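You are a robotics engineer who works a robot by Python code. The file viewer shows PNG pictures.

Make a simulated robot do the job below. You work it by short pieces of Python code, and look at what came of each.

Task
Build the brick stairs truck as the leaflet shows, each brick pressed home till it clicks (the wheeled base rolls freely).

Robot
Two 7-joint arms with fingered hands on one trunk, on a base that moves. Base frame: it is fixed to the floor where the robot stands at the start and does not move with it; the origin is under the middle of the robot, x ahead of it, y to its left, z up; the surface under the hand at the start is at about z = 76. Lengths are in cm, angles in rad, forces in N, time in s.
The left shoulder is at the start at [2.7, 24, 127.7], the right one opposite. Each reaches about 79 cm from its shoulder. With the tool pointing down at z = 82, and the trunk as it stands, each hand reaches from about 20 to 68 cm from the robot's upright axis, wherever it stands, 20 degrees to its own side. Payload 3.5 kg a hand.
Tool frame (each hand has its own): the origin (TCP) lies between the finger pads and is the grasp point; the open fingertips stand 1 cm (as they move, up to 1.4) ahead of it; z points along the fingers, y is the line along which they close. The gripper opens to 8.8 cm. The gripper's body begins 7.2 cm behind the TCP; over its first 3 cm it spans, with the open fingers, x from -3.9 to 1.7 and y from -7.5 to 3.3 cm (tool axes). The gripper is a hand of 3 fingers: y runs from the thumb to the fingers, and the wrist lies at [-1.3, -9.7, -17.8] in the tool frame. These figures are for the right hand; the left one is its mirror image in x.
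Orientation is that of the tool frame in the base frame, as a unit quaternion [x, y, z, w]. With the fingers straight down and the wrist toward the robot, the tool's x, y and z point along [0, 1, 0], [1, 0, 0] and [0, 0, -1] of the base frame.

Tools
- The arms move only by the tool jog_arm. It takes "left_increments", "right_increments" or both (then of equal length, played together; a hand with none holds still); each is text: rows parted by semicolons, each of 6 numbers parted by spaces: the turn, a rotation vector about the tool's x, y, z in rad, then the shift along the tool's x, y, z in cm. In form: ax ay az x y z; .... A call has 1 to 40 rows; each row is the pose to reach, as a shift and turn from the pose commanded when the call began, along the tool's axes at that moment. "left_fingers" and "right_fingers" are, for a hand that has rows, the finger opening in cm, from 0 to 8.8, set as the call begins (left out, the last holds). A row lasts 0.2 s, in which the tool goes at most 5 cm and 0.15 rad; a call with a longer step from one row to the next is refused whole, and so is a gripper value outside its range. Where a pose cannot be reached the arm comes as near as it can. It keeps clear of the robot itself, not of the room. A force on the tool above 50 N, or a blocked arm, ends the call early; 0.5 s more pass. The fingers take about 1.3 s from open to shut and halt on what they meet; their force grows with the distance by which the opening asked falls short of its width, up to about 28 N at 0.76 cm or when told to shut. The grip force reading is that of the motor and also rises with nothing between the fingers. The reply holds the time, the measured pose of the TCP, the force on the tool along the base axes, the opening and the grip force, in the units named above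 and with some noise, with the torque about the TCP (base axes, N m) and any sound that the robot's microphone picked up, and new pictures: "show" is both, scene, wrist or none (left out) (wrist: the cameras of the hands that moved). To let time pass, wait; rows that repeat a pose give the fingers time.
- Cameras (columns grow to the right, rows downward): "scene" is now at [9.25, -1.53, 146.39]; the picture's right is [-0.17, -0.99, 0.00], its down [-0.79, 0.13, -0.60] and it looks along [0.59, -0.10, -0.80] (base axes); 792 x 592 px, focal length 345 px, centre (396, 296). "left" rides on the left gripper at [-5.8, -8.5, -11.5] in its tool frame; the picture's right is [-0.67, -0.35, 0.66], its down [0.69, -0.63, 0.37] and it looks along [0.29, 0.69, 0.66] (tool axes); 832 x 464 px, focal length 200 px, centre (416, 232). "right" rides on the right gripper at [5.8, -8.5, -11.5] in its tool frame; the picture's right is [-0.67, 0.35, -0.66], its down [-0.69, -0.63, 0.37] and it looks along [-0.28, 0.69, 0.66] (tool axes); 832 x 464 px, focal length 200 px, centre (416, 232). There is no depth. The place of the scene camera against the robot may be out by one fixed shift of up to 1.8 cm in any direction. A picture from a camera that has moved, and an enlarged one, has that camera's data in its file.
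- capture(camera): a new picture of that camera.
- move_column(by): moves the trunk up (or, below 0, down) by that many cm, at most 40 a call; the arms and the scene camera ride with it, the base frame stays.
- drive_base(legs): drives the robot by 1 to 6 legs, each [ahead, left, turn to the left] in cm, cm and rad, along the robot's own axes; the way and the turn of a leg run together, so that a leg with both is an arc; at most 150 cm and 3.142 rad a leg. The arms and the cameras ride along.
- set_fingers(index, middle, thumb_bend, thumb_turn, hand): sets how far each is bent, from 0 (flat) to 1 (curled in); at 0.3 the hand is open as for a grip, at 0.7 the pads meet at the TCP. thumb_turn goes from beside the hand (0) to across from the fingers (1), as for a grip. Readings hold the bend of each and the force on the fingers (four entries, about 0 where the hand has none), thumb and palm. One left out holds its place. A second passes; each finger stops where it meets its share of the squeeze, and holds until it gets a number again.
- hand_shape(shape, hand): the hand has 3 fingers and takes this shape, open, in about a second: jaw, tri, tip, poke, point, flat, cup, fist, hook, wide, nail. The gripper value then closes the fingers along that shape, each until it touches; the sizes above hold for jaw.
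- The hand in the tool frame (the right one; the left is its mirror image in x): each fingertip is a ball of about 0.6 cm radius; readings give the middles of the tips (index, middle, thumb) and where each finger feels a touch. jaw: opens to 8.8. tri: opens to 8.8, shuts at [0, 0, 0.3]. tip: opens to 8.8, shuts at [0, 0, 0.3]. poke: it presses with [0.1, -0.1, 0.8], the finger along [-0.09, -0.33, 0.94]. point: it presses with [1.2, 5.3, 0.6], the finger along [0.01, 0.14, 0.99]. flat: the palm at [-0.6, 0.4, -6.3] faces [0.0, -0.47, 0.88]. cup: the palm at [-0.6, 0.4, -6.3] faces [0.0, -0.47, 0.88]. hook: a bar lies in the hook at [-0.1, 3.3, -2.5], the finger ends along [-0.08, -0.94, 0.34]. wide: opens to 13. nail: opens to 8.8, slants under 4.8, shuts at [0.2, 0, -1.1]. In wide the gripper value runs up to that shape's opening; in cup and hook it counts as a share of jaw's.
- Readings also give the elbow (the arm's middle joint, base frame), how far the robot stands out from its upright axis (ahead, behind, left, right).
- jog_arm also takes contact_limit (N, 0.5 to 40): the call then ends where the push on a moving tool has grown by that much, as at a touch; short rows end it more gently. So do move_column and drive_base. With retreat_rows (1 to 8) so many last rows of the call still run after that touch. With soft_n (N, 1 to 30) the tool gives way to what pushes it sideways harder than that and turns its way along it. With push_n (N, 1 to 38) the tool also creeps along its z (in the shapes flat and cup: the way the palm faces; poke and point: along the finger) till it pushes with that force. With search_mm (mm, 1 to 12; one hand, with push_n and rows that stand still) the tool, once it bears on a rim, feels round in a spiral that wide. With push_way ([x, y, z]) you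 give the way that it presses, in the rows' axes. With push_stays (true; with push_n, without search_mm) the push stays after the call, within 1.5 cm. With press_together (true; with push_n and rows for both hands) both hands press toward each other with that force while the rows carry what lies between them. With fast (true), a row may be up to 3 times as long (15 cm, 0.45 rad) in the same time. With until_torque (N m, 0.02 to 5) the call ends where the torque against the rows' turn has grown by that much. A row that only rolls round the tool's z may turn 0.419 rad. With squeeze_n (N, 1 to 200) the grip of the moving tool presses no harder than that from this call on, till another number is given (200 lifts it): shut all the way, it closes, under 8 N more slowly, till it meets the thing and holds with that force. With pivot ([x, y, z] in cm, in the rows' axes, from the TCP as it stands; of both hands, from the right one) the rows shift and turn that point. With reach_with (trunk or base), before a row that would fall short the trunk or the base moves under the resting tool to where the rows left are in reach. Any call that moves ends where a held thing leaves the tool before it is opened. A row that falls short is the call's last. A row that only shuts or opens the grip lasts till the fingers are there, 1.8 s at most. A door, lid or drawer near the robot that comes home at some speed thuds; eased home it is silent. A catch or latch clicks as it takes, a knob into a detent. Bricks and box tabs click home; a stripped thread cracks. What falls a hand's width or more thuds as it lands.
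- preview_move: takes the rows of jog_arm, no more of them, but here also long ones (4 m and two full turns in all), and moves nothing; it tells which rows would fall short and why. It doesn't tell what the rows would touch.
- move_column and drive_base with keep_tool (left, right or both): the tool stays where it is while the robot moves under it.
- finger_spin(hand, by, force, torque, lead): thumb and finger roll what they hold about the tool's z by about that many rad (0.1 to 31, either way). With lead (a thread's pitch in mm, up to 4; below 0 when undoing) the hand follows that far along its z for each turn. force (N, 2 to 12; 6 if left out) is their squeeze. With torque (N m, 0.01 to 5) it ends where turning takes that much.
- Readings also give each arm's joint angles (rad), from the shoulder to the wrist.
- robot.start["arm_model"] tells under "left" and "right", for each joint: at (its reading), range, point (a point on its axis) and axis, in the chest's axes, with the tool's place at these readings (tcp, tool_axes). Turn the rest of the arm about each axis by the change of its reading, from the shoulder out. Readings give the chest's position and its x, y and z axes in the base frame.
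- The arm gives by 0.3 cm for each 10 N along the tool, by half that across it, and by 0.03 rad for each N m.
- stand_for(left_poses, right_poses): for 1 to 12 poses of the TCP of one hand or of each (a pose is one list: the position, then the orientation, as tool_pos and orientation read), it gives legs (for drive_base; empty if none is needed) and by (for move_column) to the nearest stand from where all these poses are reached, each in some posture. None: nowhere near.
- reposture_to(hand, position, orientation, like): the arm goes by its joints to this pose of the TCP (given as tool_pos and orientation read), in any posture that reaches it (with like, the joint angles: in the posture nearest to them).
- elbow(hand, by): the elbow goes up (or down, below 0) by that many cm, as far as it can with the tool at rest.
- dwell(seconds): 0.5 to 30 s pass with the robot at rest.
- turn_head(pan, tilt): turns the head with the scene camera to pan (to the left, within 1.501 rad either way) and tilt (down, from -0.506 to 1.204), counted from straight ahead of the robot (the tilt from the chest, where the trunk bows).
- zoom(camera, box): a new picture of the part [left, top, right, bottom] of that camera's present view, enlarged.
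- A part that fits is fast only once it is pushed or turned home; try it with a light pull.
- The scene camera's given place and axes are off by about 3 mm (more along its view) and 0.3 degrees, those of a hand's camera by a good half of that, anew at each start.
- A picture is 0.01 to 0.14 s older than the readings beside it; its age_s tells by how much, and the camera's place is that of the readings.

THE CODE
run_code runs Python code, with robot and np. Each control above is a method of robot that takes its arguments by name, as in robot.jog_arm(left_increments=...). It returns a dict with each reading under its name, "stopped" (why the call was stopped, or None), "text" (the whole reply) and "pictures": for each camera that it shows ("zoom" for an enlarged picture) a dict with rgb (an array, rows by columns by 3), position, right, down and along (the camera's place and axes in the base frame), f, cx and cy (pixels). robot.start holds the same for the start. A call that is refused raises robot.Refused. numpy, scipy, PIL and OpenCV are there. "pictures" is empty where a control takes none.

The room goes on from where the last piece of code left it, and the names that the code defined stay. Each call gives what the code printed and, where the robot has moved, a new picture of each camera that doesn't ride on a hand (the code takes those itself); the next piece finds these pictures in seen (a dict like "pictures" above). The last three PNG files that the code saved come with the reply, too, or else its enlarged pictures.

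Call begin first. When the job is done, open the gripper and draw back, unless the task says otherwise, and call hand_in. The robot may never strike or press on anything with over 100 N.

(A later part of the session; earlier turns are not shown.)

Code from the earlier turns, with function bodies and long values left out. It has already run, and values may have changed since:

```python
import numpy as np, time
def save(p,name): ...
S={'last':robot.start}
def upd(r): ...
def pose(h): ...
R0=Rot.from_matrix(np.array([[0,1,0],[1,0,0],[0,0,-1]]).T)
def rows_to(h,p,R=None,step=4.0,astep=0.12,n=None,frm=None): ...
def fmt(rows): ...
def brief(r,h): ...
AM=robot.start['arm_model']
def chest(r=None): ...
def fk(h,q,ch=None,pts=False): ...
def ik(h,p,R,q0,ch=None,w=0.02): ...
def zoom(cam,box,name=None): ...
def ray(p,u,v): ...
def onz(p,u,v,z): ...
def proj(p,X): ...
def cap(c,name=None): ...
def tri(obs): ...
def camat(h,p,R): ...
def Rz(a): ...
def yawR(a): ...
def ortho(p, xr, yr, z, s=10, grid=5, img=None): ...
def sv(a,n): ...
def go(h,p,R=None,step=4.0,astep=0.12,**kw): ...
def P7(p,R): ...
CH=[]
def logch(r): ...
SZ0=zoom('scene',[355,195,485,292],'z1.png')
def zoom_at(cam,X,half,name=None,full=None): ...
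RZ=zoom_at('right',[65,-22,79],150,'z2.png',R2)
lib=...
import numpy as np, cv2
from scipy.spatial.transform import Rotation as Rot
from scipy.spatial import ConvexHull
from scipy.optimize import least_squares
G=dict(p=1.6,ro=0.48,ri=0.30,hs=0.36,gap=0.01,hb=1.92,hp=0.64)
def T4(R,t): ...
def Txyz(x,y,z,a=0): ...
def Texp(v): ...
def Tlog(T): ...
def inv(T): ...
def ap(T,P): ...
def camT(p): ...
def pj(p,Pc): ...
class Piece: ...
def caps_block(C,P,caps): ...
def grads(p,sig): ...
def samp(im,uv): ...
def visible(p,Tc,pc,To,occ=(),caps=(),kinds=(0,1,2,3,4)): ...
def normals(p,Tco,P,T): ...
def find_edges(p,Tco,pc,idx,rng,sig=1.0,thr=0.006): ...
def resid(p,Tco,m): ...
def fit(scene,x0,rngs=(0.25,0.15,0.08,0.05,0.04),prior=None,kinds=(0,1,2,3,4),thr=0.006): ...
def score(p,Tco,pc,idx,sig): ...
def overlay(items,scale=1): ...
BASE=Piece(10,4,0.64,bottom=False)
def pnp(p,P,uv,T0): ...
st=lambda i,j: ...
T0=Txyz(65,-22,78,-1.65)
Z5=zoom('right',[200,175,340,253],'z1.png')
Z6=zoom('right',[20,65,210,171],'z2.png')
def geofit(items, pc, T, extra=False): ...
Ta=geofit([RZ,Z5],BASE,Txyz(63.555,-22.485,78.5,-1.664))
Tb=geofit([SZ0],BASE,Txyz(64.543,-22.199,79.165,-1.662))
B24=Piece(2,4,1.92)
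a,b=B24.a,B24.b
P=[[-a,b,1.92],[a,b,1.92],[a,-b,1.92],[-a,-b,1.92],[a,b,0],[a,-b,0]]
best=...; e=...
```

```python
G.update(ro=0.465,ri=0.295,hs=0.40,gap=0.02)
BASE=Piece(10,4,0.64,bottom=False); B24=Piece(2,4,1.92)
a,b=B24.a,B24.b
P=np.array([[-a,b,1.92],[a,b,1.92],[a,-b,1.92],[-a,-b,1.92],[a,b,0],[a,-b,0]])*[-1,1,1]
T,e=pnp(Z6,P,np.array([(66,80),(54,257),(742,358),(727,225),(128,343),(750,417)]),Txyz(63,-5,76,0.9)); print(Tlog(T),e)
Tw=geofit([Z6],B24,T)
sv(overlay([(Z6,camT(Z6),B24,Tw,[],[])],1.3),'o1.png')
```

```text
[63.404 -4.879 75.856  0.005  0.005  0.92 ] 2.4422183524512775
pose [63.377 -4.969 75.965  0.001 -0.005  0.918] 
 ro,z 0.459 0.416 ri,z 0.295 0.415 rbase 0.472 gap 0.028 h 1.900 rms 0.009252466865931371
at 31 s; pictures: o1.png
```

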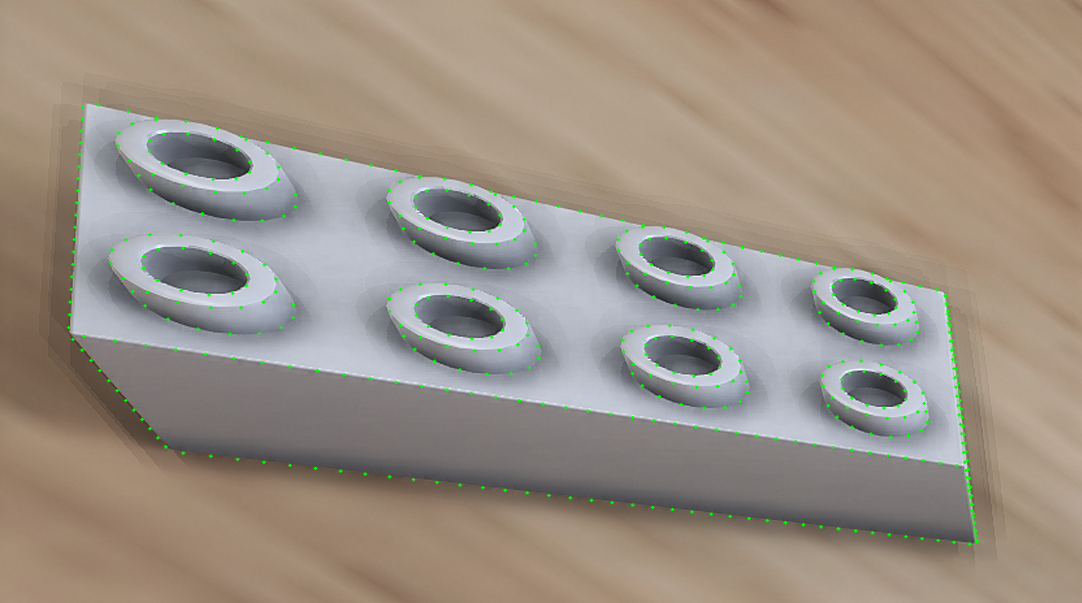

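```python
G.update(ro=0.46,ri=0.295,hs=0.41,gap=0.025)
BASE=Piece(10,4,0.64,bottom=False); B24=Piece(2,4,1.92)
X={'left':np.eye(4),'right':np.eye(4),'scene':np.eye(4)}
SHIFT=np.zeros(3)
def CT(p):
    T=camT(p)@X[p['cam']]
    if p['cam']=='scene': T[:3,3]+=Rz(p['head']).apply(SHIFT)
    return T
def toolT(h,r=None):
    r=r or S['last']; return T4(Rot.from_quat(r[h+'_orientation']),r[h+'_tool_pos'])
def tag(p,cam):
    r=S['last']; p['cam']=cam; p['head']=r['robot x, y, heading'][2]
    p['tool']={h:toolT(h) for h in ('left','right')}; p['tips']={h:np.array(r[h+'_fingertips']) for h in ('left','right')}
    return p
def cap(c,name=None):
    p=tag(robot.capture(camera=c)['pictures'][c],c)
    if name: save(p,name)
    return p
def look(cam,pts,margin=1.0,name=None,full=None,maxz=6.0):
    f=full or cap(cam); H,W=f['rgb'].shape[:2]; Pc=ap(inv(CT(f)),np.array(pts,float)); uv=pj(f,Pc); m=margin*f['f']/Pc[:,2].min()
    lo=uv.min(0)-m; hi=uv.max(0)+m; c=(lo+hi)/2; hw=max((hi-lo)[0]/2,(hi-lo)[1]/2*W/H,W/2/maxz); hw=min(hw,W/2); hh=hw*H/W
    u=np.clip(c[0],hw,W-hw); v=np.clip(c[1],hh,H-hh)
    p=tag(zoom(cam,[max(0,u-hw),max(0,v-hh),min(W,u+hw),min(H,v+hh)],name),cam); return p
def settle(t=0.5): return upd(robot.dwell(seconds=t))
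TB=Ta.copy()
for k in range(3):
    r=settle(); p=cap('right'); print(r['right_tool_pos'],r['right_orientation'],p['position'],['%.4f'%v for v in p['along']])
cal=[]
def Rt(yaw,tx=0,ty=0): return Rz(yaw)*R0*Rot.from_rotvec([tx,ty,0])
poses=[([64,-27,87],Rt(0)),([66,-28,86],Rt(0.6)),([64,-29,90],Rt(1.0,0.2,0)),([68,-24,88],Rt(0.3,0.3,0.2)),([64,-26,88],Rt(-0.5)),([62,-28,87],Rt(-0.2,-0.2,-0.25)),([66,-26,94],Rt(0,0,0.3)),([64,-30,85],Rt(0))]
for p,R in poses:
    print(robot.preview_move(right_increments=fmt(rows_to('right',p,R,n=1)))['text'].split('\n')[0])
```

```text
[64.06, -26.93, 87.26] [0.707, 0.707, 0.0, 0.001] [ 55.48 -21.03  98.75] ['0.6952', '-0.2831', '-0.6608']
[64.06, -26.9, 87.29] [0.707, 0.707, 0.001, 0.0] [ 55.48 -21.    98.78] ['0.6953', '-0.2830', '-0.6607']
[64.06, -26.9, 87.3] [0.707, 0.707, 0.001, 0.0] [ 55.48 -21.    98.79] ['0.6953', '-0.2829', '-0.6607']
every row is in reach
every row is in reach
every row is in reach
every row is in reach
every row is in reach
every row is in reach
every row is in reach
every row is in reach
at 33 s; pictures: scene
```

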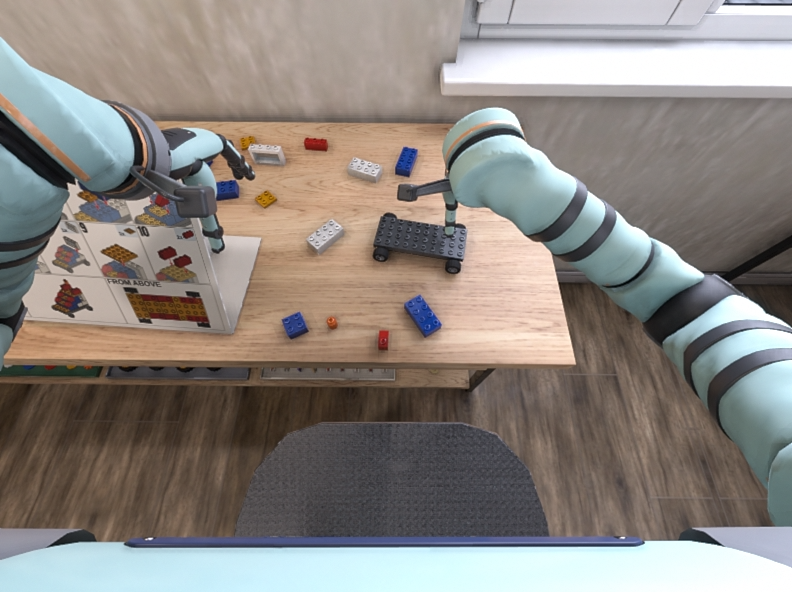

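```python
def corners(pc,T): return ap(T,np.r_[pc.V,pc.V+[0,0,G['hs']]])
for p,R in poses:
    r=go('right',p,R); r=settle(1.0)
    z=look('right',corners(BASE,TB),0.8); cal.append(z); print(brief(r,'right'),r['right_elbow'],z['f'])
def mosaic(ims,cols=3,sc=0.5):
    ims=[cv2.resize(i.astype(np.uint8),None,fx=sc,fy=sc,interpolation=cv2.INTER_AREA) for i in ims]
    H=max(i.shape[0] for i in ims); W=max(i.shape[1] for i in ims); rows=-(-len(ims)//cols); o=np.zeros((H*rows,W*cols,3),np.uint8)
    for k,i in enumerate(ims): o[k//cols*H:k//cols*H+i.shape[0],k%cols*W:k%cols*W+i.shape[1]]=i
    return o
sv(mosaic([overlay([(z,CT(z),BASE,TB,[],[])]) for z in cal],3,0.55),'o1.png')
```

```text
right t=34.4 pos=[64.04, -26.92, 87.01] F=[-0.4, -0.2, -0.2] M=[0.03, 0.02, 0.0] w=8.75 g=0.1 stop=None [44.76, -53.06, 94.05] 487.6
right t=36.8 pos=[66.0, -27.75, 85.7] F=[0.3, -0.1, -0.1] M=[-0.03, -0.03, -0.01] w=8.75 g=0.1 stop=None [44.49, -58.3, 96.82] 436.1
right t=39.0 pos=[64.16, -28.96, 90.1] F=[-0.4, -1.0, -0.2] M=[-0.02, 0.04, -0.02] w=8.75 g=0.2 stop=None [47.51, -58.82, 101.68] 627.7
right t=41.7 pos=[67.95, -23.95, 88.04] F=[0.2, -0.2, 0.4] M=[0.0, 0.01, 0.01] w=8.75 g=0.1 stop=None [49.51, -53.27, 102.16] 487.2
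right t=44.9 pos=[63.91, -26.05, 87.98] F=[0.2, 0.7, -0.2] M=[0.01, -0.01, 0.0] w=8.75 g=0.1 stop=None [50.97, -51.08, 105.15] 674.4
right t=47.1 pos=[62.03, -28.13, 87.15] F=[0.3, -0.4, -0.2] M=[-0.01, 0.0, -0.02] w=8.75 g=0.1 stop=None [51.62, -51.08, 106.12] 413.7
right t=49.8 pos=[66.12, -25.92, 93.92] F=[0.0, -0.1, -0.2] M=[-0.01, -0.03, -0.01] w=8.75 g=0.1 stop=None [48.37, -59.68, 106.06] 636.8
right t=51.8 pos=[63.6, -30.12, 84.81] F=[-0.3, -0.6, 0.6] M=[-0.03, 0.0, 0.01] w=8.75 g=0.1 stop=None [47.22, -59.58, 103.28] 433.0
at 52 s; pictures: scene, o1.png
```

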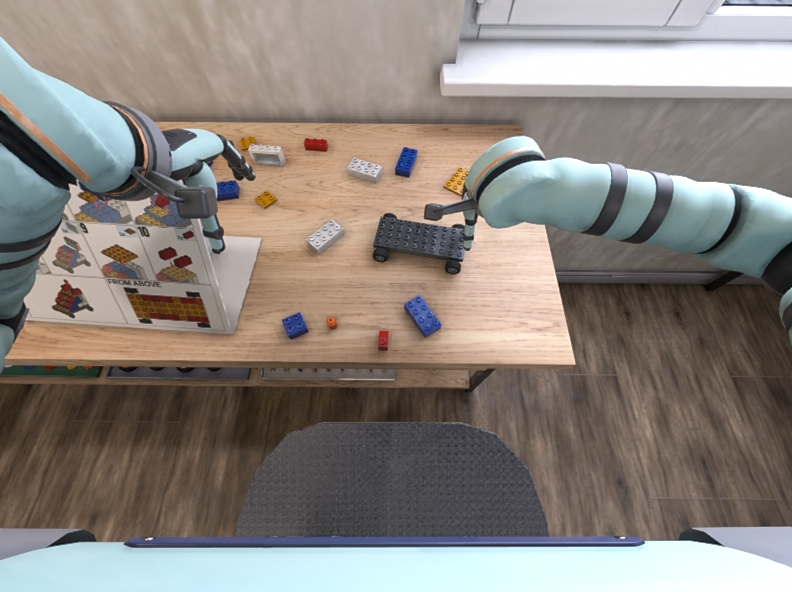

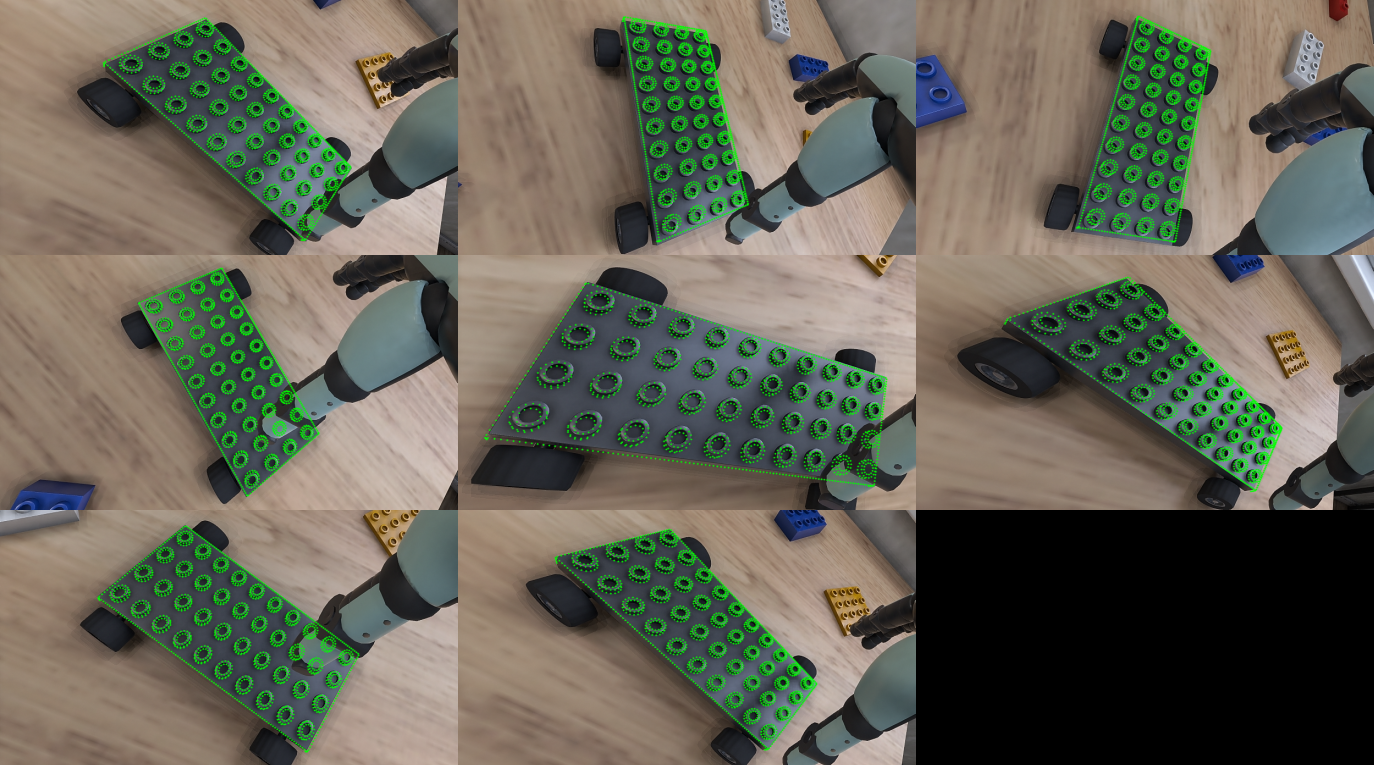

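```python
def coarse(p,Tc,pc,T,rxy=0.5,ryaw=0.0,occ=(),caps=(),step=0.08):
    idx=visible(p,Tc,pc,T,occ,caps)
    if len(idx)>300: idx=idx[np.random.default_rng(0).choice(len(idx),300,replace=False)]
    Ti=inv(Tc); sc=p['f']/ap(Ti,T[:3,3])[2]; sig=float(max(1.0,np.round(step*sc*0.6*2)/2))
    gx,gy=grads(p,sig); best=(-9,None); g=np.arange(-rxy,rxy+1e-6,step); DX,DY=[a.ravel() for a in np.meshgrid(g,g)]
    da=step/max(pc.a,pc.b)
    for a in (np.arange(-ryaw,ryaw+1e-6,da) if ryaw else [0]):
        Ta_=T@Txyz(0,0,0,a); uv,n=normals(p,Ti@Ta_,pc.P[idx],pc.T[idx]); Pc=ap(Ti@Ta_,pc.P[idx]); A=(Ti@T)[:3,:3]
        Q=Pc[None]+(DX[:,None]*A[:,0]+DY[:,None]*A[:,1])[:,None,:]; UV=np.stack([p['cx']+p['f']*Q[...,0]/Q[...,2],p['cy']+p['f']*Q[...,1]/Q[...,2]],-1)
        u=samp(gx,UV); v=samp(gy,UV); gn=np.linalg.norm(u*n[None,:,0,None]+v*n[None,:,1,None],axis=2); gt=np.linalg.norm(-u*n[None,:,1,None]+v*n[None,:,0,None],axis=2)
        s=((gn-gt)/(gn+gt+0.03/sig)).mean(1); k=s.argmax()
        if s[k]>best[0]: best=(s[k],T@Txyz(DX[k],DY[k],0,a))
    return best[1],best[0]
def fit6(p,Tc,pc,T,occ=(),caps=(),rngs=(0.1,0.07,0.05,0.04,0.04)):
    x,info=fit(lambda x:[(p,Tc,pc,T@Texp(x),occ,caps)],np.zeros(6),rngs); return T@Texp(x),info
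def calobs(z,T):
    T1,s=coarse(z,CT(z),BASE,T,0.56); T2,info=fit6(z,CT(z),BASE,T1); z['Tco']=inv(CT(z))@T2
    print(Tlog(T2),'%.2f rms %.3f inl %.2f'%(s,info['rms'],info['inl']))
for z in cal: calobs(z,TB)
def handeye(sets,T):
    cams=list(sets)
    def f(x):
        Tb=T@Texp(x[:6]); out=[]
        for k,c in enumerate(cams):
            for z in sets[c]:
                Tm=camT(z)@Texp(x[6+6*k:12+6*k])@z['Tco']; out.append((ap(Tm,BASE.V[::1])-ap(Tb,BASE.V[::1])).ravel())
        return np.concatenate(out)
    s=least_squares(f,np.zeros(6+6*len(cams))); e=np.sqrt((s.fun.reshape(-1,24)**2).mean(1)*3)
    print('base',Tlog(T@Texp(s.x[:6])),'errs',e); print(np.round(s.x[6:].reshape(-1,6),4))
    return T@Texp(s.x[:6]),{c:Texp(s.x[6+6*k:12+6*k]) for k,c in enumerate(cams)}
TB1,Xn=handeye({'right':cal},TB)
```

```text
[ 63.521 -22.587  78.521  -0.002  -0.001  -1.662] 0.57 rms 0.020 inl 0.75
[ 63.401 -22.658  78.324  -0.      0.002  -1.662] 0.54 rms 0.019 inl 0.84
[ 63.338 -22.764  78.506   0.001   0.001  -1.664] 0.62 rms 0.017 inl 0.87
[ 63.471 -22.453  78.628  -0.006   0.013  -1.663] 0.54 rms 0.025 inl 0.65
[ 63.688 -22.49   78.336  -0.001  -0.     -1.663] 0.42 rms 0.017 inl 0.79
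[ 63.617 -22.428  78.215  -0.001   0.002  -1.662] 0.47 rms 0.018 inl 0.79
[ 63.59  -22.406  78.48   -0.001   0.003  -1.663] 0.53 rms 0.021 inl 0.71
[ 63.542 -22.481  78.526  -0.001  -0.     -1.662] 0.66 rms 0.017 inl 0.82
base [ 63.738 -22.806  78.484  -0.007   0.002  -1.665] errs [0.151 0.112 0.031 0.134 0.107 0.112 0.043 0.093]
[[ 0.316 -0.059  0.207 -0.006  0.    -0.002]]
at 52 s; pictures: none, as the robot has not moved
```

```python
def jog(h,d,rv=(0,0,0),n=None,**kw):
    # base-frame increment from the commanded pose
    Rc=pose(h)[1]; d=Rc.inv().apply(np.array(d,float)); rv=Rc.inv().apply(np.array(rv,float))
    n=n or max(1,int(np.ceil(max(np.linalg.norm(d)/3,np.linalg.norm(rv)/0.1))))
    rows=[np.r_[rv*(i+1)/n,d*(i+1)/n] for i in range(n)]
    r=upd(robot.jog_arm(**{h+'_increments':fmt(rows)},**kw))
    if 'out of reach' in r['text']: print('!!',[l for l in r['text'].split('\n') if 'reach' in l or 'stopped' in l])
    return r
def probe(lbl):
    z=look('right',corners(BASE,TB),0.8); print(lbl,S['last']['right_tool_pos'],z['position'],end=' '); calobs(z,TB); return z
cal2=[]
for k in range(2):
    settle(1.5); cal2.append(probe('still'))
for d in ([0,1,0],[0,-1,0],[0,-1,0],[0,1,0],[1,0,0],[-1,0,0],[0,0,1],[0,0,-1],[0,0.1,0],[0,0.1,0],[0,-0.1,0],[0,-0.1,0]):
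    jog('right',d); settle(1.0); cal2.append(probe(str(d)))
```

```text
still [63.6, -30.12, 84.81] [ 55.16 -24.23  96.33] [ 63.541 -22.489  78.514  -0.001   0.     -1.662] 0.65 rms 0.017 inl 0.83
still [63.6, -30.12, 84.81] [ 55.16 -24.23  96.33] [ 63.541 -22.489  78.514  -0.001   0.     -1.662] 0.64 rms 0.017 inl 0.83
[0, 1, 0] [63.72, -29.06, 84.85] [ 55.23 -23.12  96.26] [ 63.575 -22.45   78.455   0.001   0.     -1.662] 0.59 rms 0.018 inl 0.81
[0, -1, 0] [63.86, -30.19, 84.98] [ 55.23 -24.19  96.27] [ 63.469 -22.495  78.357  -0.001  -0.002  -1.662] 0.51 rms 0.018 inl 0.82
[0, -1, 0] [64.09, -30.99, 84.72] [ 55.39 -25.3   96.26] [ 63.574 -22.609  78.429  -0.     -0.002  -1.663] 0.61 rms 0.018 inl 0.83
[0, 1, 0] [63.97, -29.97, 85.01] [ 55.45 -24.2   96.3 ] [ 63.564 -22.567  78.393  -0.001  -0.001  -1.663] 0.57 rms 0.018 inl 0.83
[1, 0, 0] [64.91, -29.98, 85.04] [ 56.45 -24.21  96.49] [ 63.532 -22.62   78.497  -0.003   0.001  -1.661] 0.59 rms 0.019 inl 0.81
[-1, 0, 0] [63.94, -30.03, 84.94] [ 55.41 -24.27  96.34] [ 63.54  -22.629  78.449  -0.004  -0.001  -1.662] 0.61 rms 0.018 inl 0.82
[0, 0, 1] [64.02, -30.06, 85.91] [ 55.47 -24.19  97.33] [ 63.613 -22.492  78.444  -0.001  -0.001  -1.664] 0.58 rms 0.019 inl 0.82
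[0, 0, -1] [64.07, -30.19, 84.87] [ 55.4  -24.29  96.29] [ 63.514 -22.567  78.493  -0.      0.001  -1.662] 0.60 rms 0.018 inl 0.83
[0, 0.1, 0] [64.07, -30.18, 84.91] [ 55.41 -24.27  96.34] [ 63.526 -22.556  78.497   0.      0.001  -1.662] 0.63 rms 0.018 inl 0.82
[0, 0.1, 0] [64.04, -29.92, 84.85] [ 55.43 -24.2   96.27] [ 63.556 -22.624  78.389  -0.001  -0.     -1.663] 0.58 rms 0.018 inl 0.82
[0, -0.1, 0] [64.04, -29.92, 84.85] [ 55.43 -24.2   96.27] [ 63.558 -22.625  78.388  -0.001  -0.001  -1.663] 0.58 rms 0.018 inl 0.82
[0, -0.1, 0] [63.92, -29.93, 85.01] [ 55.49 -24.23  96.43] [ 63.674 -22.594  78.488  -0.003   0.     -1.665] 0.60 rms 0.018 inl 0.81
at 73 s; pictures: scene, 176_zoom.png, 180_zoom.png, 184_zoom.png
```

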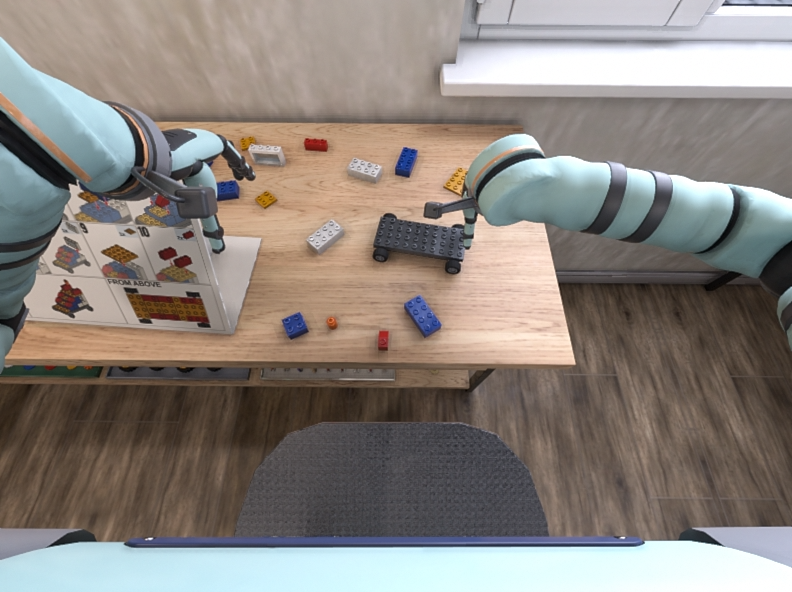

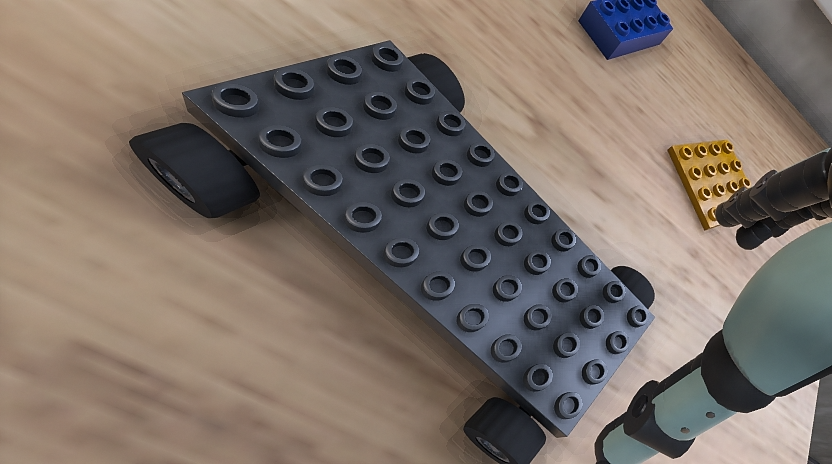

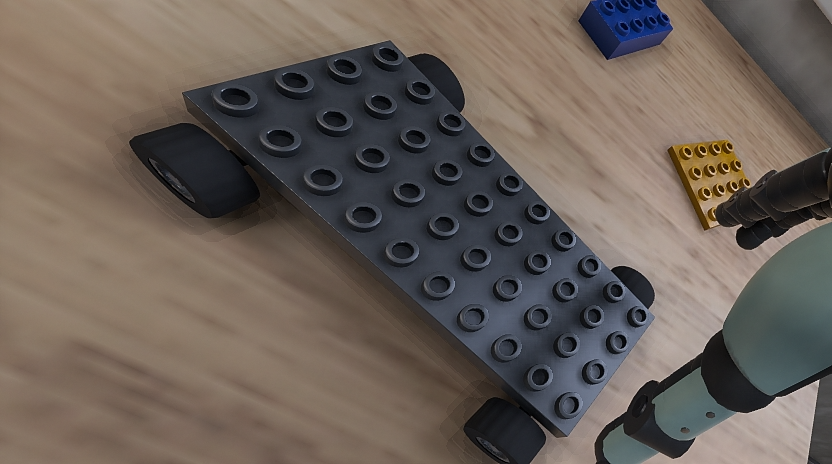

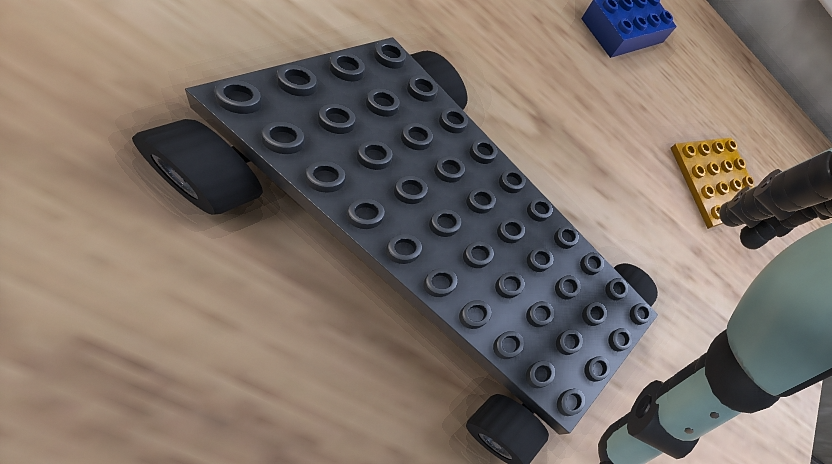

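```python
TB1,Xn=handeye({'right':cal+cal2[1:]},TB)
r=go('right',[60,-44,92],Rt(0)); print(brief(r,'right'))
posesL=[([62,-14,90],Rt(0)),([64,-17,86],Rt(0)),([66,-16,86],Rt(-0.6)),([64,-15,90],Rt(-1.0,0.2,0)),([68,-20,88],Rt(-0.3,0.3,-0.2)),([64,-18,88],Rt(0.4)),([62,-16,87],Rt(0.1,-0.2,0.25)),([66,-18,94],Rt(0,0,-0.3)),([63,-14,86],Rt(-0.3))]
for p,R in posesL:
    print(robot.preview_move(left_increments=fmt(rows_to('left',p,R,n=1)))['text'].split('\n')[0])
r=go('left',*posesL[0]); print(brief(r,'left'),r['left_elbow'],r['left_joint angles'])
cap('left','l.png');
```

```text
base [ 63.707 -22.868  78.403  -0.012  -0.003  -1.66 ] errs [0.126 0.12  0.049 0.178 0.089 0.149 0.053 0.098 0.084 0.098 0.131 0.077 0.063 0.101 0.091 0.073 0.062 0.056 0.101 0.103 0.143]
[[ 0.217 -0.049  0.222 -0.006  0.001 -0.009]]
right t=74.4 pos=[59.74, -44.01, 91.86] F=[-0.7, 1.0, -0.2] M=[-0.04, 0.03, 0.01] w=8.75 g=0.1 stop=None
every row is in reach
every row is in reach
every row is in reach
every row is in reach
every row is in reach
every row is in reach
every row is in reach
every row is in reach
every row is in reach
left t=76.0 pos=[62.2, -13.79, 89.94] F=[0.5, -0.2, -0.3] M=[-0.02, 0.01, -0.01] w=8.82 g=0.0 stop=None [39.46, 9.06, 93.99] [0.934, 0.398, -0.66, 1.957, 1.141, -2.231, 1.712]
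at 76 s; pictures: scene, l.png
```

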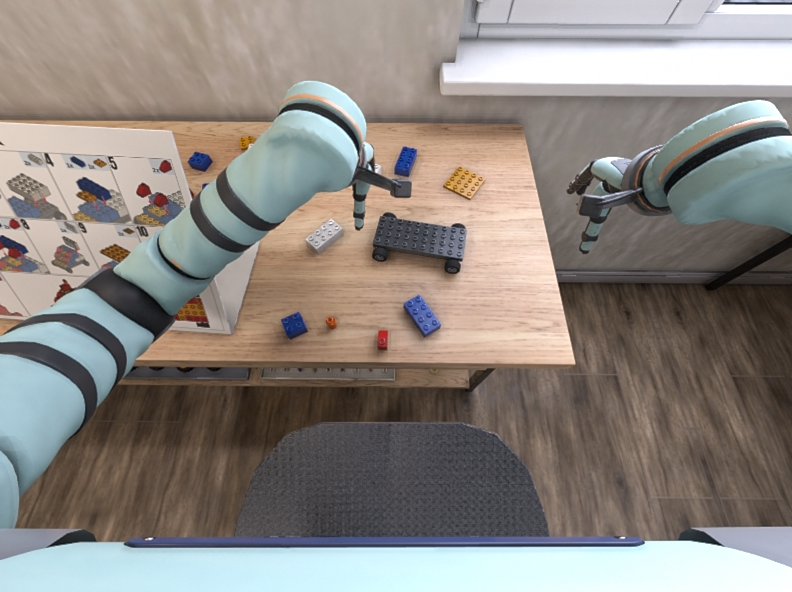

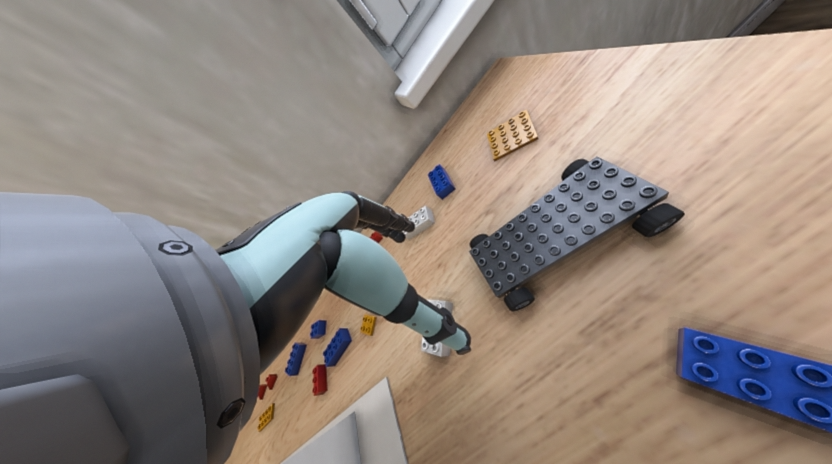

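```python
from scipy.spatial import cKDTree
LEAF=np.array([[42.8,6.4,76],[57.3,6.8,103],[62.6,7,76],[41.3,48.5,76],[55.9,49,103],[61.3,48.9,76]])
def tri_pts(A,B,C,d=0.7):
    n=int(max(np.linalg.norm(B-A),np.linalg.norm(C-A),np.linalg.norm(C-B))/d)+1
    return np.array([A+(B-A)*i/n+(C-A)*j/n for i in range(n+1) for j in range(n+1-i)])
LP=np.concatenate([tri_pts(*LEAF[s]) for s in ConvexHull(LEAF).simplices]); LT=cKDTree(LP)
def arm_spheres(h,q,ch=None,Ttool=None):
    pos,Rt_,P=fk(h,q,ch,pts=True); out=[]; m=1 if h=='right' else -1
    for A,B,r,nm in ((P[1],P[3],6.0,'upper'),(P[3],P[5],5.5,'fore'),(P[5],P[6],5.0,'wrist')):
        for t in np.linspace(0,1,max(2,int(np.linalg.norm(B-A)/3))): out.append((A+(B-A)*t,r,nm))
    for c,r,nm in (([-1.3,-7,-14],4.5,'hand'),([-1,-3,-9],4.2,'hand'),([5.8,-8.5,-11.5],2.6,'cam'),([0,3,-5],2.2,'fing'),([0,-4,-4],2,'thumb'),([0,5,0],1.5,'fing'),([0,-5,0],1,'thumb')):
        out.append((pos+Rt_.apply(np.array(c)*[m,1,1]),r,nm))
    return out
def clear(h,q=None,ch=None):
    q=S['last'][h+'_joint angles'] if q is None else q
    sp=arm_spheres(h,q,ch); d=LT.query(np.array([s[0] for s in sp]))[0]-[s[1] for s in sp]; k=d.argmin()
    return round(float(d[k]),1),sp[k][2]
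print(clear('left'))
r=upd(robot.drive_base(legs=[[0,-12,0]],keep_tool='left')); print(r['robot x, y, heading'],r['stopped'],r['left_elbow'],clear('left'))
calL=[]
for p,R in posesL:
    q,e=ik('left',np.array(p,float),R,np.array(S['last']['left_joint angles'])); c=clear('left',q)
    if c[0]<5 or e>0.2: print('skip',p,c,e); continue
    r=go('left',p,R); r=settle(1.0)
    z=look('left',corners(BASE,TB),0.8); calL.append(z); print(r['left_tool_pos'],r['left_elbow'],c,clear('left'),end=' '); calobs(z,TB1)
TB1,Xn=handeye({'right':cal+cal2[1::3],'left':calL},TB)
sv(mosaic([overlay([(z,camT(z),BASE,camT(z)@z['Tco'],[],[])]) for z in calL],3,0.4),'o1.png')
```

```text
(5.1, 'fore')
[13.73, -35.27, 0.103] None [35.24, 6.24, 94.88] (8.6, 'fore')
[62.05, -13.77, 90.07] [35.01, 6.5, 94.75] (8.6, 'fore') (8.7, 'fore') [ 63.43  -22.944  78.781  -0.006  -0.005  -1.666] 0.43 rms 0.038 inl 0.62
[64.08, -16.96, 85.82] [36.1, 3.8, 93.1] (8.1, 'fore') (8.3, 'fore') [ 63.409 -22.904  78.794  -0.004  -0.005  -1.664] 0.38 rms 0.033 inl 0.65
[66.06, -16.08, 86.01] [35.73, 6.62, 96.15] (5.6, 'fore') (5.4, 'fore') [ 63.424 -22.763  78.77    0.012   0.005  -1.659] 0.40 rms 0.034 inl 0.50
skip [64, -15, 90] (4.9, 'fore') 1.6057822922163635e-05
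[67.99, -19.94, 88.31] [42.99, 2.07, 100.28] (6.1, 'fore') (5.9, 'fore') [ 63.503 -22.746  78.831  -0.034   0.056  -1.663] 0.39 rms 0.034 inl 0.48
[63.97, -18.03, 87.78] [40.82, 3.72, 98.38] (6.7, 'upper') (6.8, 'upper') [ 63.48  -23.07   78.595  -0.019  -0.015  -1.661] 0.37 rms 0.029 inl 0.36
[62.04, -15.97, 87.04] [38.86, 6.67, 98.71] (8.3, 'fore') (8.3, 'upper') [ 63.404 -23.06   78.795  -0.001   0.     -1.662] 0.36 rms 0.029 inl 0.72
[65.87, -18.1, 93.92] [38.3, 9.41, 102.39] (7.4, 'fore') (7.7, 'fore') [ 63.454 -22.671  78.543  -0.004  -0.002  -1.662] 0.40 rms 0.029 inl 0.36
[63.22, -13.93, 86.24] [34.64, 11.45, 100.5] (7.0, 'fore') (7.1, 'fore') [ 63.447 -22.914  78.725  -0.004  -0.003  -1.666] 0.41 rms 0.038 inl 0.59
base [ 63.69  -22.893  78.355  -0.009  -0.001  -1.659] errs [0.12  0.131 0.035 0.164 0.106 0.137 0.088 0.088 0.073 0.089 0.105 0.056 0.142 0.082 0.073 0.131 0.221 0.208 0.15  0.225 0.08 ]
[[ 0.221  0.054  0.266 -0.004  0.    -0.009]
 [ 0.181  0.065  0.411  0.002 -0.002 -0.005]]
at 98 s; pictures: scene, o1.png
```

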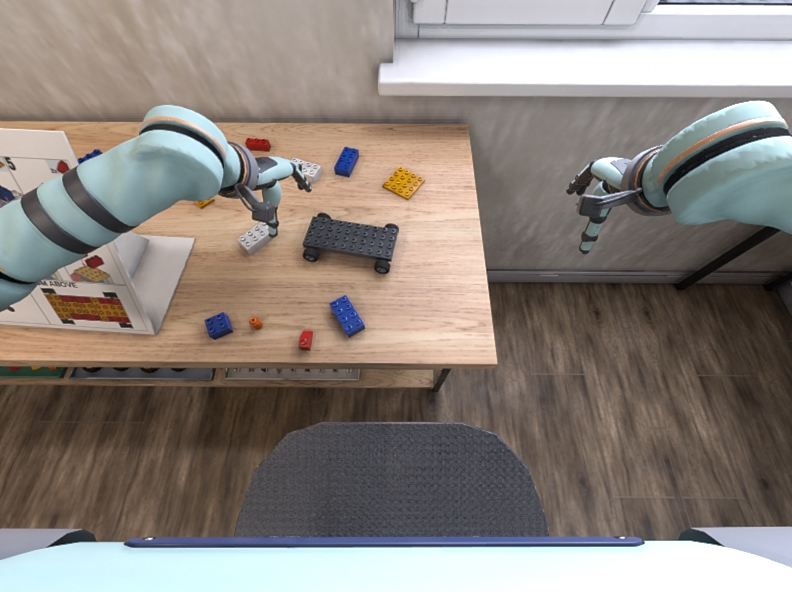

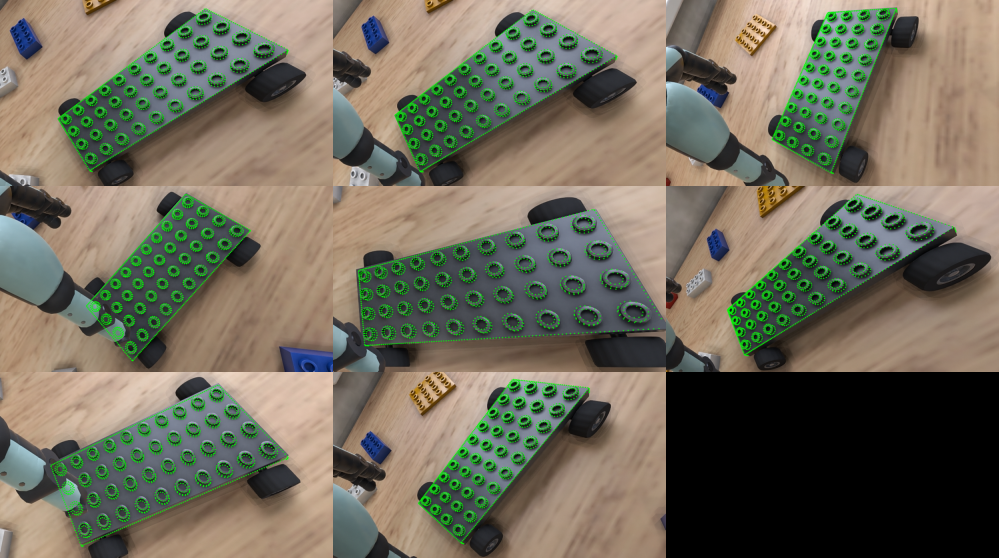

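```python
def multifit6(p,Tc,pc,T,occ=(),caps=(),dzs=(0,-0.2,0.2),rxy=0.32):
    best=None
    for dz in dzs:
        T1,s=coarse(p,Tc,pc,T@Txyz(0,0,dz),rxy,occ=occ,caps=caps); T2,info=fit6(p,Tc,pc,T1,occ,caps,rngs=(0.12,0.1,0.08,0.06,0.05,0.04,0.04))
        if best is None or info['inl']>best[1]['inl']: best=(T2,info)
    return best
TBl=Txyz(63.55,-22.7,78.5,-1.662)
t=time.time()
for z in cal+calL:
    T2,info=multifit6(z,camT(z),BASE,TBl,dzs=(0,-0.2,0.2,0.4),rxy=0.4); z['Tco']=inv(camT(z))@T2; print(z['cam'],Tlog(T2),'rms %.3f inl %.2f'%(info['rms'],info['inl']))
print(time.time()-t)
def handeye(sets,T,free_scale=False,pri=True):
    cams=list(sets)
    def f(x):
        Tb=T@Txyz(*x[:4]); out=[]; s=1+x[4]*free_scale
        for k,c in enumerate(cams):
            for z in sets[c]:
                Tco=z['Tco'].copy(); Tco[:3,3]*=s
                Tm=camT(z)@Texp(x[5+6*k:11+6*k])@Tco; d=Tlog(inv(Tb)@Tm); out.append(d/[.07,.07,.07,.002,.002,.002])
        pr=[x[5+6*k:11+6*k]/[.2,.2,.2,.004,.004,.004] for k in range(len(cams))]
        return np.r_[np.concatenate(out),np.concatenate(pr)*pri,x[4]/0.05]
    s=least_squares(f,np.zeros(5+6*len(cams)),loss='soft_l1',f_scale=2); n=sum(len(v) for v in sets.values()); e=s.fun[:6*n].reshape(-1,6)*[.07,.07,.07,.002,.002,.002]
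    print('base',Tlog(T@Txyz(*s.x[:4])),'scale',s.x[4],'rms',np.round(np.sqrt((e**2).mean(0)),4)); print(np.round(s.x[5:].reshape(-1,6),4).tolist())
    return T@Txyz(*s.x[:4]),{c:Texp(s.x[5+6*k:11+6*k]) for k,c in enumerate(cams)}
for fs in (True,False):
    TB1,Xn=handeye({'right':cal+cal2[1::3],'left':calL},TBl,fs)
sv(overlay([(calL[1],camT(calL[1]),BASE,camT(calL[1])@calL[1]['Tco'],[],[])],1.3),'o1.png')
```

```text
right [ 63.521 -22.587  78.521  -0.002  -0.001  -1.662] rms 0.020 inl 0.75
right [ 63.401 -22.658  78.324  -0.      0.002  -1.662] rms 0.019 inl 0.84
right [ 63.338 -22.764  78.506   0.001   0.001  -1.664] rms 0.017 inl 0.86
right [ 63.471 -22.453  78.628  -0.006   0.013  -1.663] rms 0.025 inl 0.65
right [ 63.688 -22.49   78.336  -0.001  -0.     -1.663] rms 0.017 inl 0.78
right [ 63.617 -22.428  78.215  -0.001   0.002  -1.662] rms 0.018 inl 0.79
right [ 63.59  -22.406  78.481  -0.001   0.003  -1.663] rms 0.021 inl 0.71
right [ 63.542 -22.481  78.526  -0.001  -0.     -1.662] rms 0.017 inl 0.83
left [ 63.395 -22.919  78.87   -0.002   0.003  -1.664] rms 0.020 inl 0.77
left [ 63.386 -22.896  78.846  -0.      0.003  -1.661] rms 0.020 inl 0.77
left [ 63.391 -22.765  78.835  -0.     -0.     -1.663] rms 0.022 inl 0.70
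left [ 63.551 -22.757  78.934  -0.001   0.009  -1.663] rms 0.024 inl 0.69
left [ 63.434 -23.098  78.922   0.002   0.001  -1.664] rms 0.016 inl 0.85
left [ 63.393 -23.059  78.811  -0.001   0.002  -1.661] rms 0.020 inl 0.75
left [ 63.54  -22.746  78.741   0.001   0.001  -1.663] rms 0.020 inl 0.71
left [ 63.415 -22.884  78.793  -0.002   0.002  -1.664] rms 0.021 inl 0.73
7.337674856185913
base [ 63.684 -22.833  78.505  -0.     -0.     -1.664] scale 0.0003330242827414229 rms [0.065 0.044 0.071 0.003 0.002 0.001]
[[0.2739, 0.1153, 0.1275, -0.0002, 0.0011, 0.0008], [0.0741, 0.0655, 0.4207, 0.0021, -0.0001, -0.0008]]
base [ 63.684 -22.834  78.509  -0.     -0.     -1.664] scale 2.1594145932487987e-21 rms [0.065 0.045 0.071 0.003 0.002 0.001]
[[0.2737, 0.1145, 0.1315, -0.0002, 0.0011, 0.0008], [0.0752, 0.0641, 0.4248, 0.0021, -0.0001, -0.0008]]
at 98 s; pictures: o1.png
```

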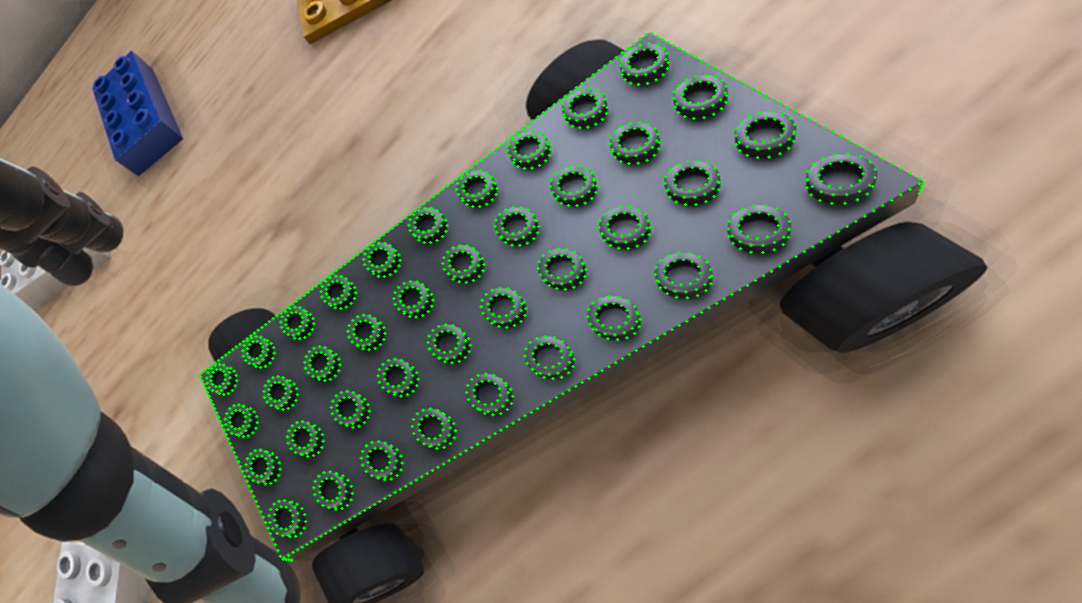

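```python
X.update(Xn); TB=TB1.copy()
SHIFT=Rz(-0.1).apply(TB[:3,3]-Tb[:3,3]); print(SHIFT)
MNT={}
for h,zs in (('right',cal+cal2),('left',calL)):
    Ms=[inv(z['tool'][h])@camT(z) for z in zs]; M=T4(Rot.from_matrix([m[:3,:3] for m in Ms]).mean(),np.mean([m[:3,3] for m in Ms],0)); MNT[h]=M@X[h]
    print(h,np.std([m[:3,3] for m in Ms],0),M[:3,3],MNT[h][:3,3])
def tiny(): sv(np.zeros((8,8,3),np.uint8),'none.png')
r=go('left',[64,-20,88],Rt(0)); r=go('right',[68,-50,88],Rt(0))
for k in range(3):
    r=upd(robot.move_column(by=-6,keep_tool='both')); logch(r); print(clear('left'))
    if r['stopped'] or clear('left')[0]<5: break
tiny()
```

```text
[-0.903 -0.545 -0.645]
right [0.092 0.082 0.08 ] [  5.835  -8.528 -11.428] [  5.536  -8.414 -11.479]
left [0.071 0.067 0.07 ] [ -5.861  -8.495 -11.514] [ -5.746  -8.267 -11.161]
chest [  4.64  -0.18 106.84] pitch 0.246 [-14.9, 30.6] [58.9, 25.1, 45.8, 52.6] L [64.13, -20.01, 88.1] [44.3, 6.67, 96.78] R [68.09, -49.9, 88.04] [48.65, -78.07, 103.87] None
(2.4, 'upper')
at 101 s; pictures: scene, none.png
```

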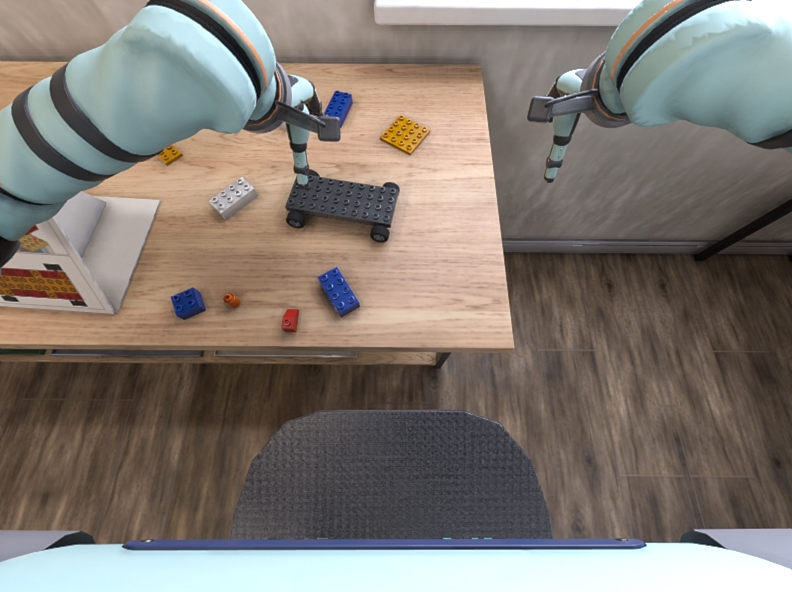

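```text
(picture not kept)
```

```python
r=upd(robot.move_column(by=10,keep_tool='both')); logch(r); print(clear('left'))
r=go('left',[52,-20,94],Rt(0.1)); print(clear('left'),r['left_elbow'])
CHa=np.array(CH); cp=np.polyfit(CHa[:,0],CHa[:,2],2); print(cp,np.polyval(cp,[92.5,100,137.7]))
def chest_model(x,y,th,z):
    pt=np.polyval(cp,z); c=np.array([x,y,0])+Rz(th).apply([-2.72+30.4*np.sin(pt),0,z]); return c,(Rz(th)*Rot.from_rotvec([0,pt,0])).as_matrix()
def edge_x(y): return 44.4-(y+48.8)*0.098
def stand_xy(y,d=28.5): return edge_x(y)-d/np.cos(0.098),y
def plan_reach(h,p,R,ys,zs,ths=(0.1,),d=28.5,seeds=None,verbose=True):
    res=[]; rgm=np.array(AM[h]['range'])
    seeds=seeds or [[0.9,0.5,-0.7,1.6,1.1,-1.9,1.5],[0.9,1.3,-0.8,1.2,1.4,-1.0,0.6]]
    for y in ys:
        for z in zs:
            for th in ths:
                ch=chest_model(*stand_xy(y,d+(3.5 if abs(th-0.1)>0.05 else 0)),th,z); sh=fk(h,np.zeros(7),ch,pts=True)[2][0]
                for s0 in seeds:
                    q,e=ik(h,np.array(p,float),R,np.array(s0),ch)
                    if e<0.1: res.append((clear(h,q,ch),y,z,th,np.round(q,2).tolist(),np.round(fk(h,q,ch,pts=True)[2][3],0).tolist()))
    res.sort(key=lambda t:-t[0][0])
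    if verbose:
        for t in res[:2]: print('    ',h,t)
    return res
t0=time.time()
print('Y24'); plan_reach('left',[71.5,49,76.9],Rt(-1.54),[40,50,60],[100,108,116]); 
print('Y24 across'); plan_reach('left',[71.5,49,76.9],Rt(0.03),[40,50,60],[100,108,116]); 
print('blue 78,34'); plan_reach('left',[78,34.5,77.5],Rt(-0.6),[30,40,50,60],[94,100,108,116]); 
print('blue 72,17'); plan_reach('right',[72,17.5,77.5],Rt(1.86),[-10,0,10,20],[94,100,108,116]); 
print(time.time()-t0)
tiny()
```

```text
chest [  0.93  -0.2  116.93] pitch 0.120 [-24.9, 20.6] [59.0, 25.1, 44.6, 50.7] L [64.07, -19.87, 87.96] [38.12, 5.21, 102.39] R [68.0, -49.94, 87.84] [44.73, -76.17, 108.48] None
(9.7, 'fore')
(11.9, 'upper') [37.12, 7.5, 103.81]
[ 0.    -0.064  4.451] [0.509 0.36  0.001]
Y24
     left ((8.0, 'cam'), 40, 100, 0.1, [1.45, 0.38, -0.43, 0.99, 1.89, -1.87, -0.42], [46.0, 69.0, 88.0])
     left ((8.0, 'cam'), 40, 100, 0.1, [1.54, 0.52, -0.77, 1.0, 2.09, -1.63, -0.5], [47.0, 72.0, 91.0])
Y24 across
     left ((-1.3, 'fore'), 40, 100, 0.1, [1.59, 0.64, -1.1, 1.56, 1.25, -1.65, 1.68], [47.0, 74.0, 93.0])
     left ((-1.3, 'fore'), 50, 100, 0.1, [1.47, 0.16, -0.73, 1.26, 0.94, -1.87, 1.54], [45.0, 72.0, 87.0])
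blue 78,34
     left ((-0.9, 'fore'), 40, 94, 0.1, [1.96, 0.33, -1.06, 1.01, 1.49, -1.32, 0.77], [52.0, 63.0, 92.0])
     left ((-1.3, 'fore'), 30, 94, 0.1, [1.79, 0.61, -0.94, 1.34, 1.52, -1.42, 0.77], [52.0, 62.0, 89.0])
blue 72,17
     right ((6.1, 'cam'), 0, 94, 0.1, [1.86, 0.34, -0.85, 1.0, 2.11, -1.64, -0.31], [60.0, -14.0, 89.0])
     right ((6.1, 'cam'), 10, 94, 0.1, [1.7, 0.59, -0.75, 1.28, 2.19, -1.76, -0.25], [59.0, -13.0, 87.0])
11.337394714355469
at 105 s; pictures: scene, none.png
```

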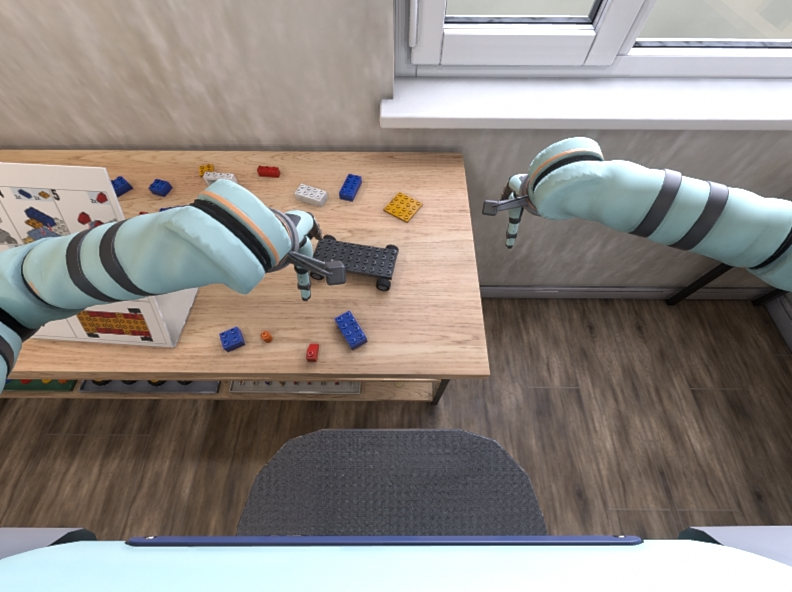

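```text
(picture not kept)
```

```python
SA=tag(zoom('scene',[330,330,520,440],'z1.png'),'scene')
r=go('right',[40,-66,88],Rt(0.9)); print(brief(r,'right'),r['right_elbow'])
RA=cap('right','r.png')
```

```text
right t=107.7 pos=[39.86, -65.9, 88.09] F=[-0.3, -0.5, 1.0] M=[-0.02, 0.02, -0.02] w=8.75 g=0.1 stop=None [26.93, -84.28, 132.01]
at 108 s; pictures: scene, z1.png, r.png
```

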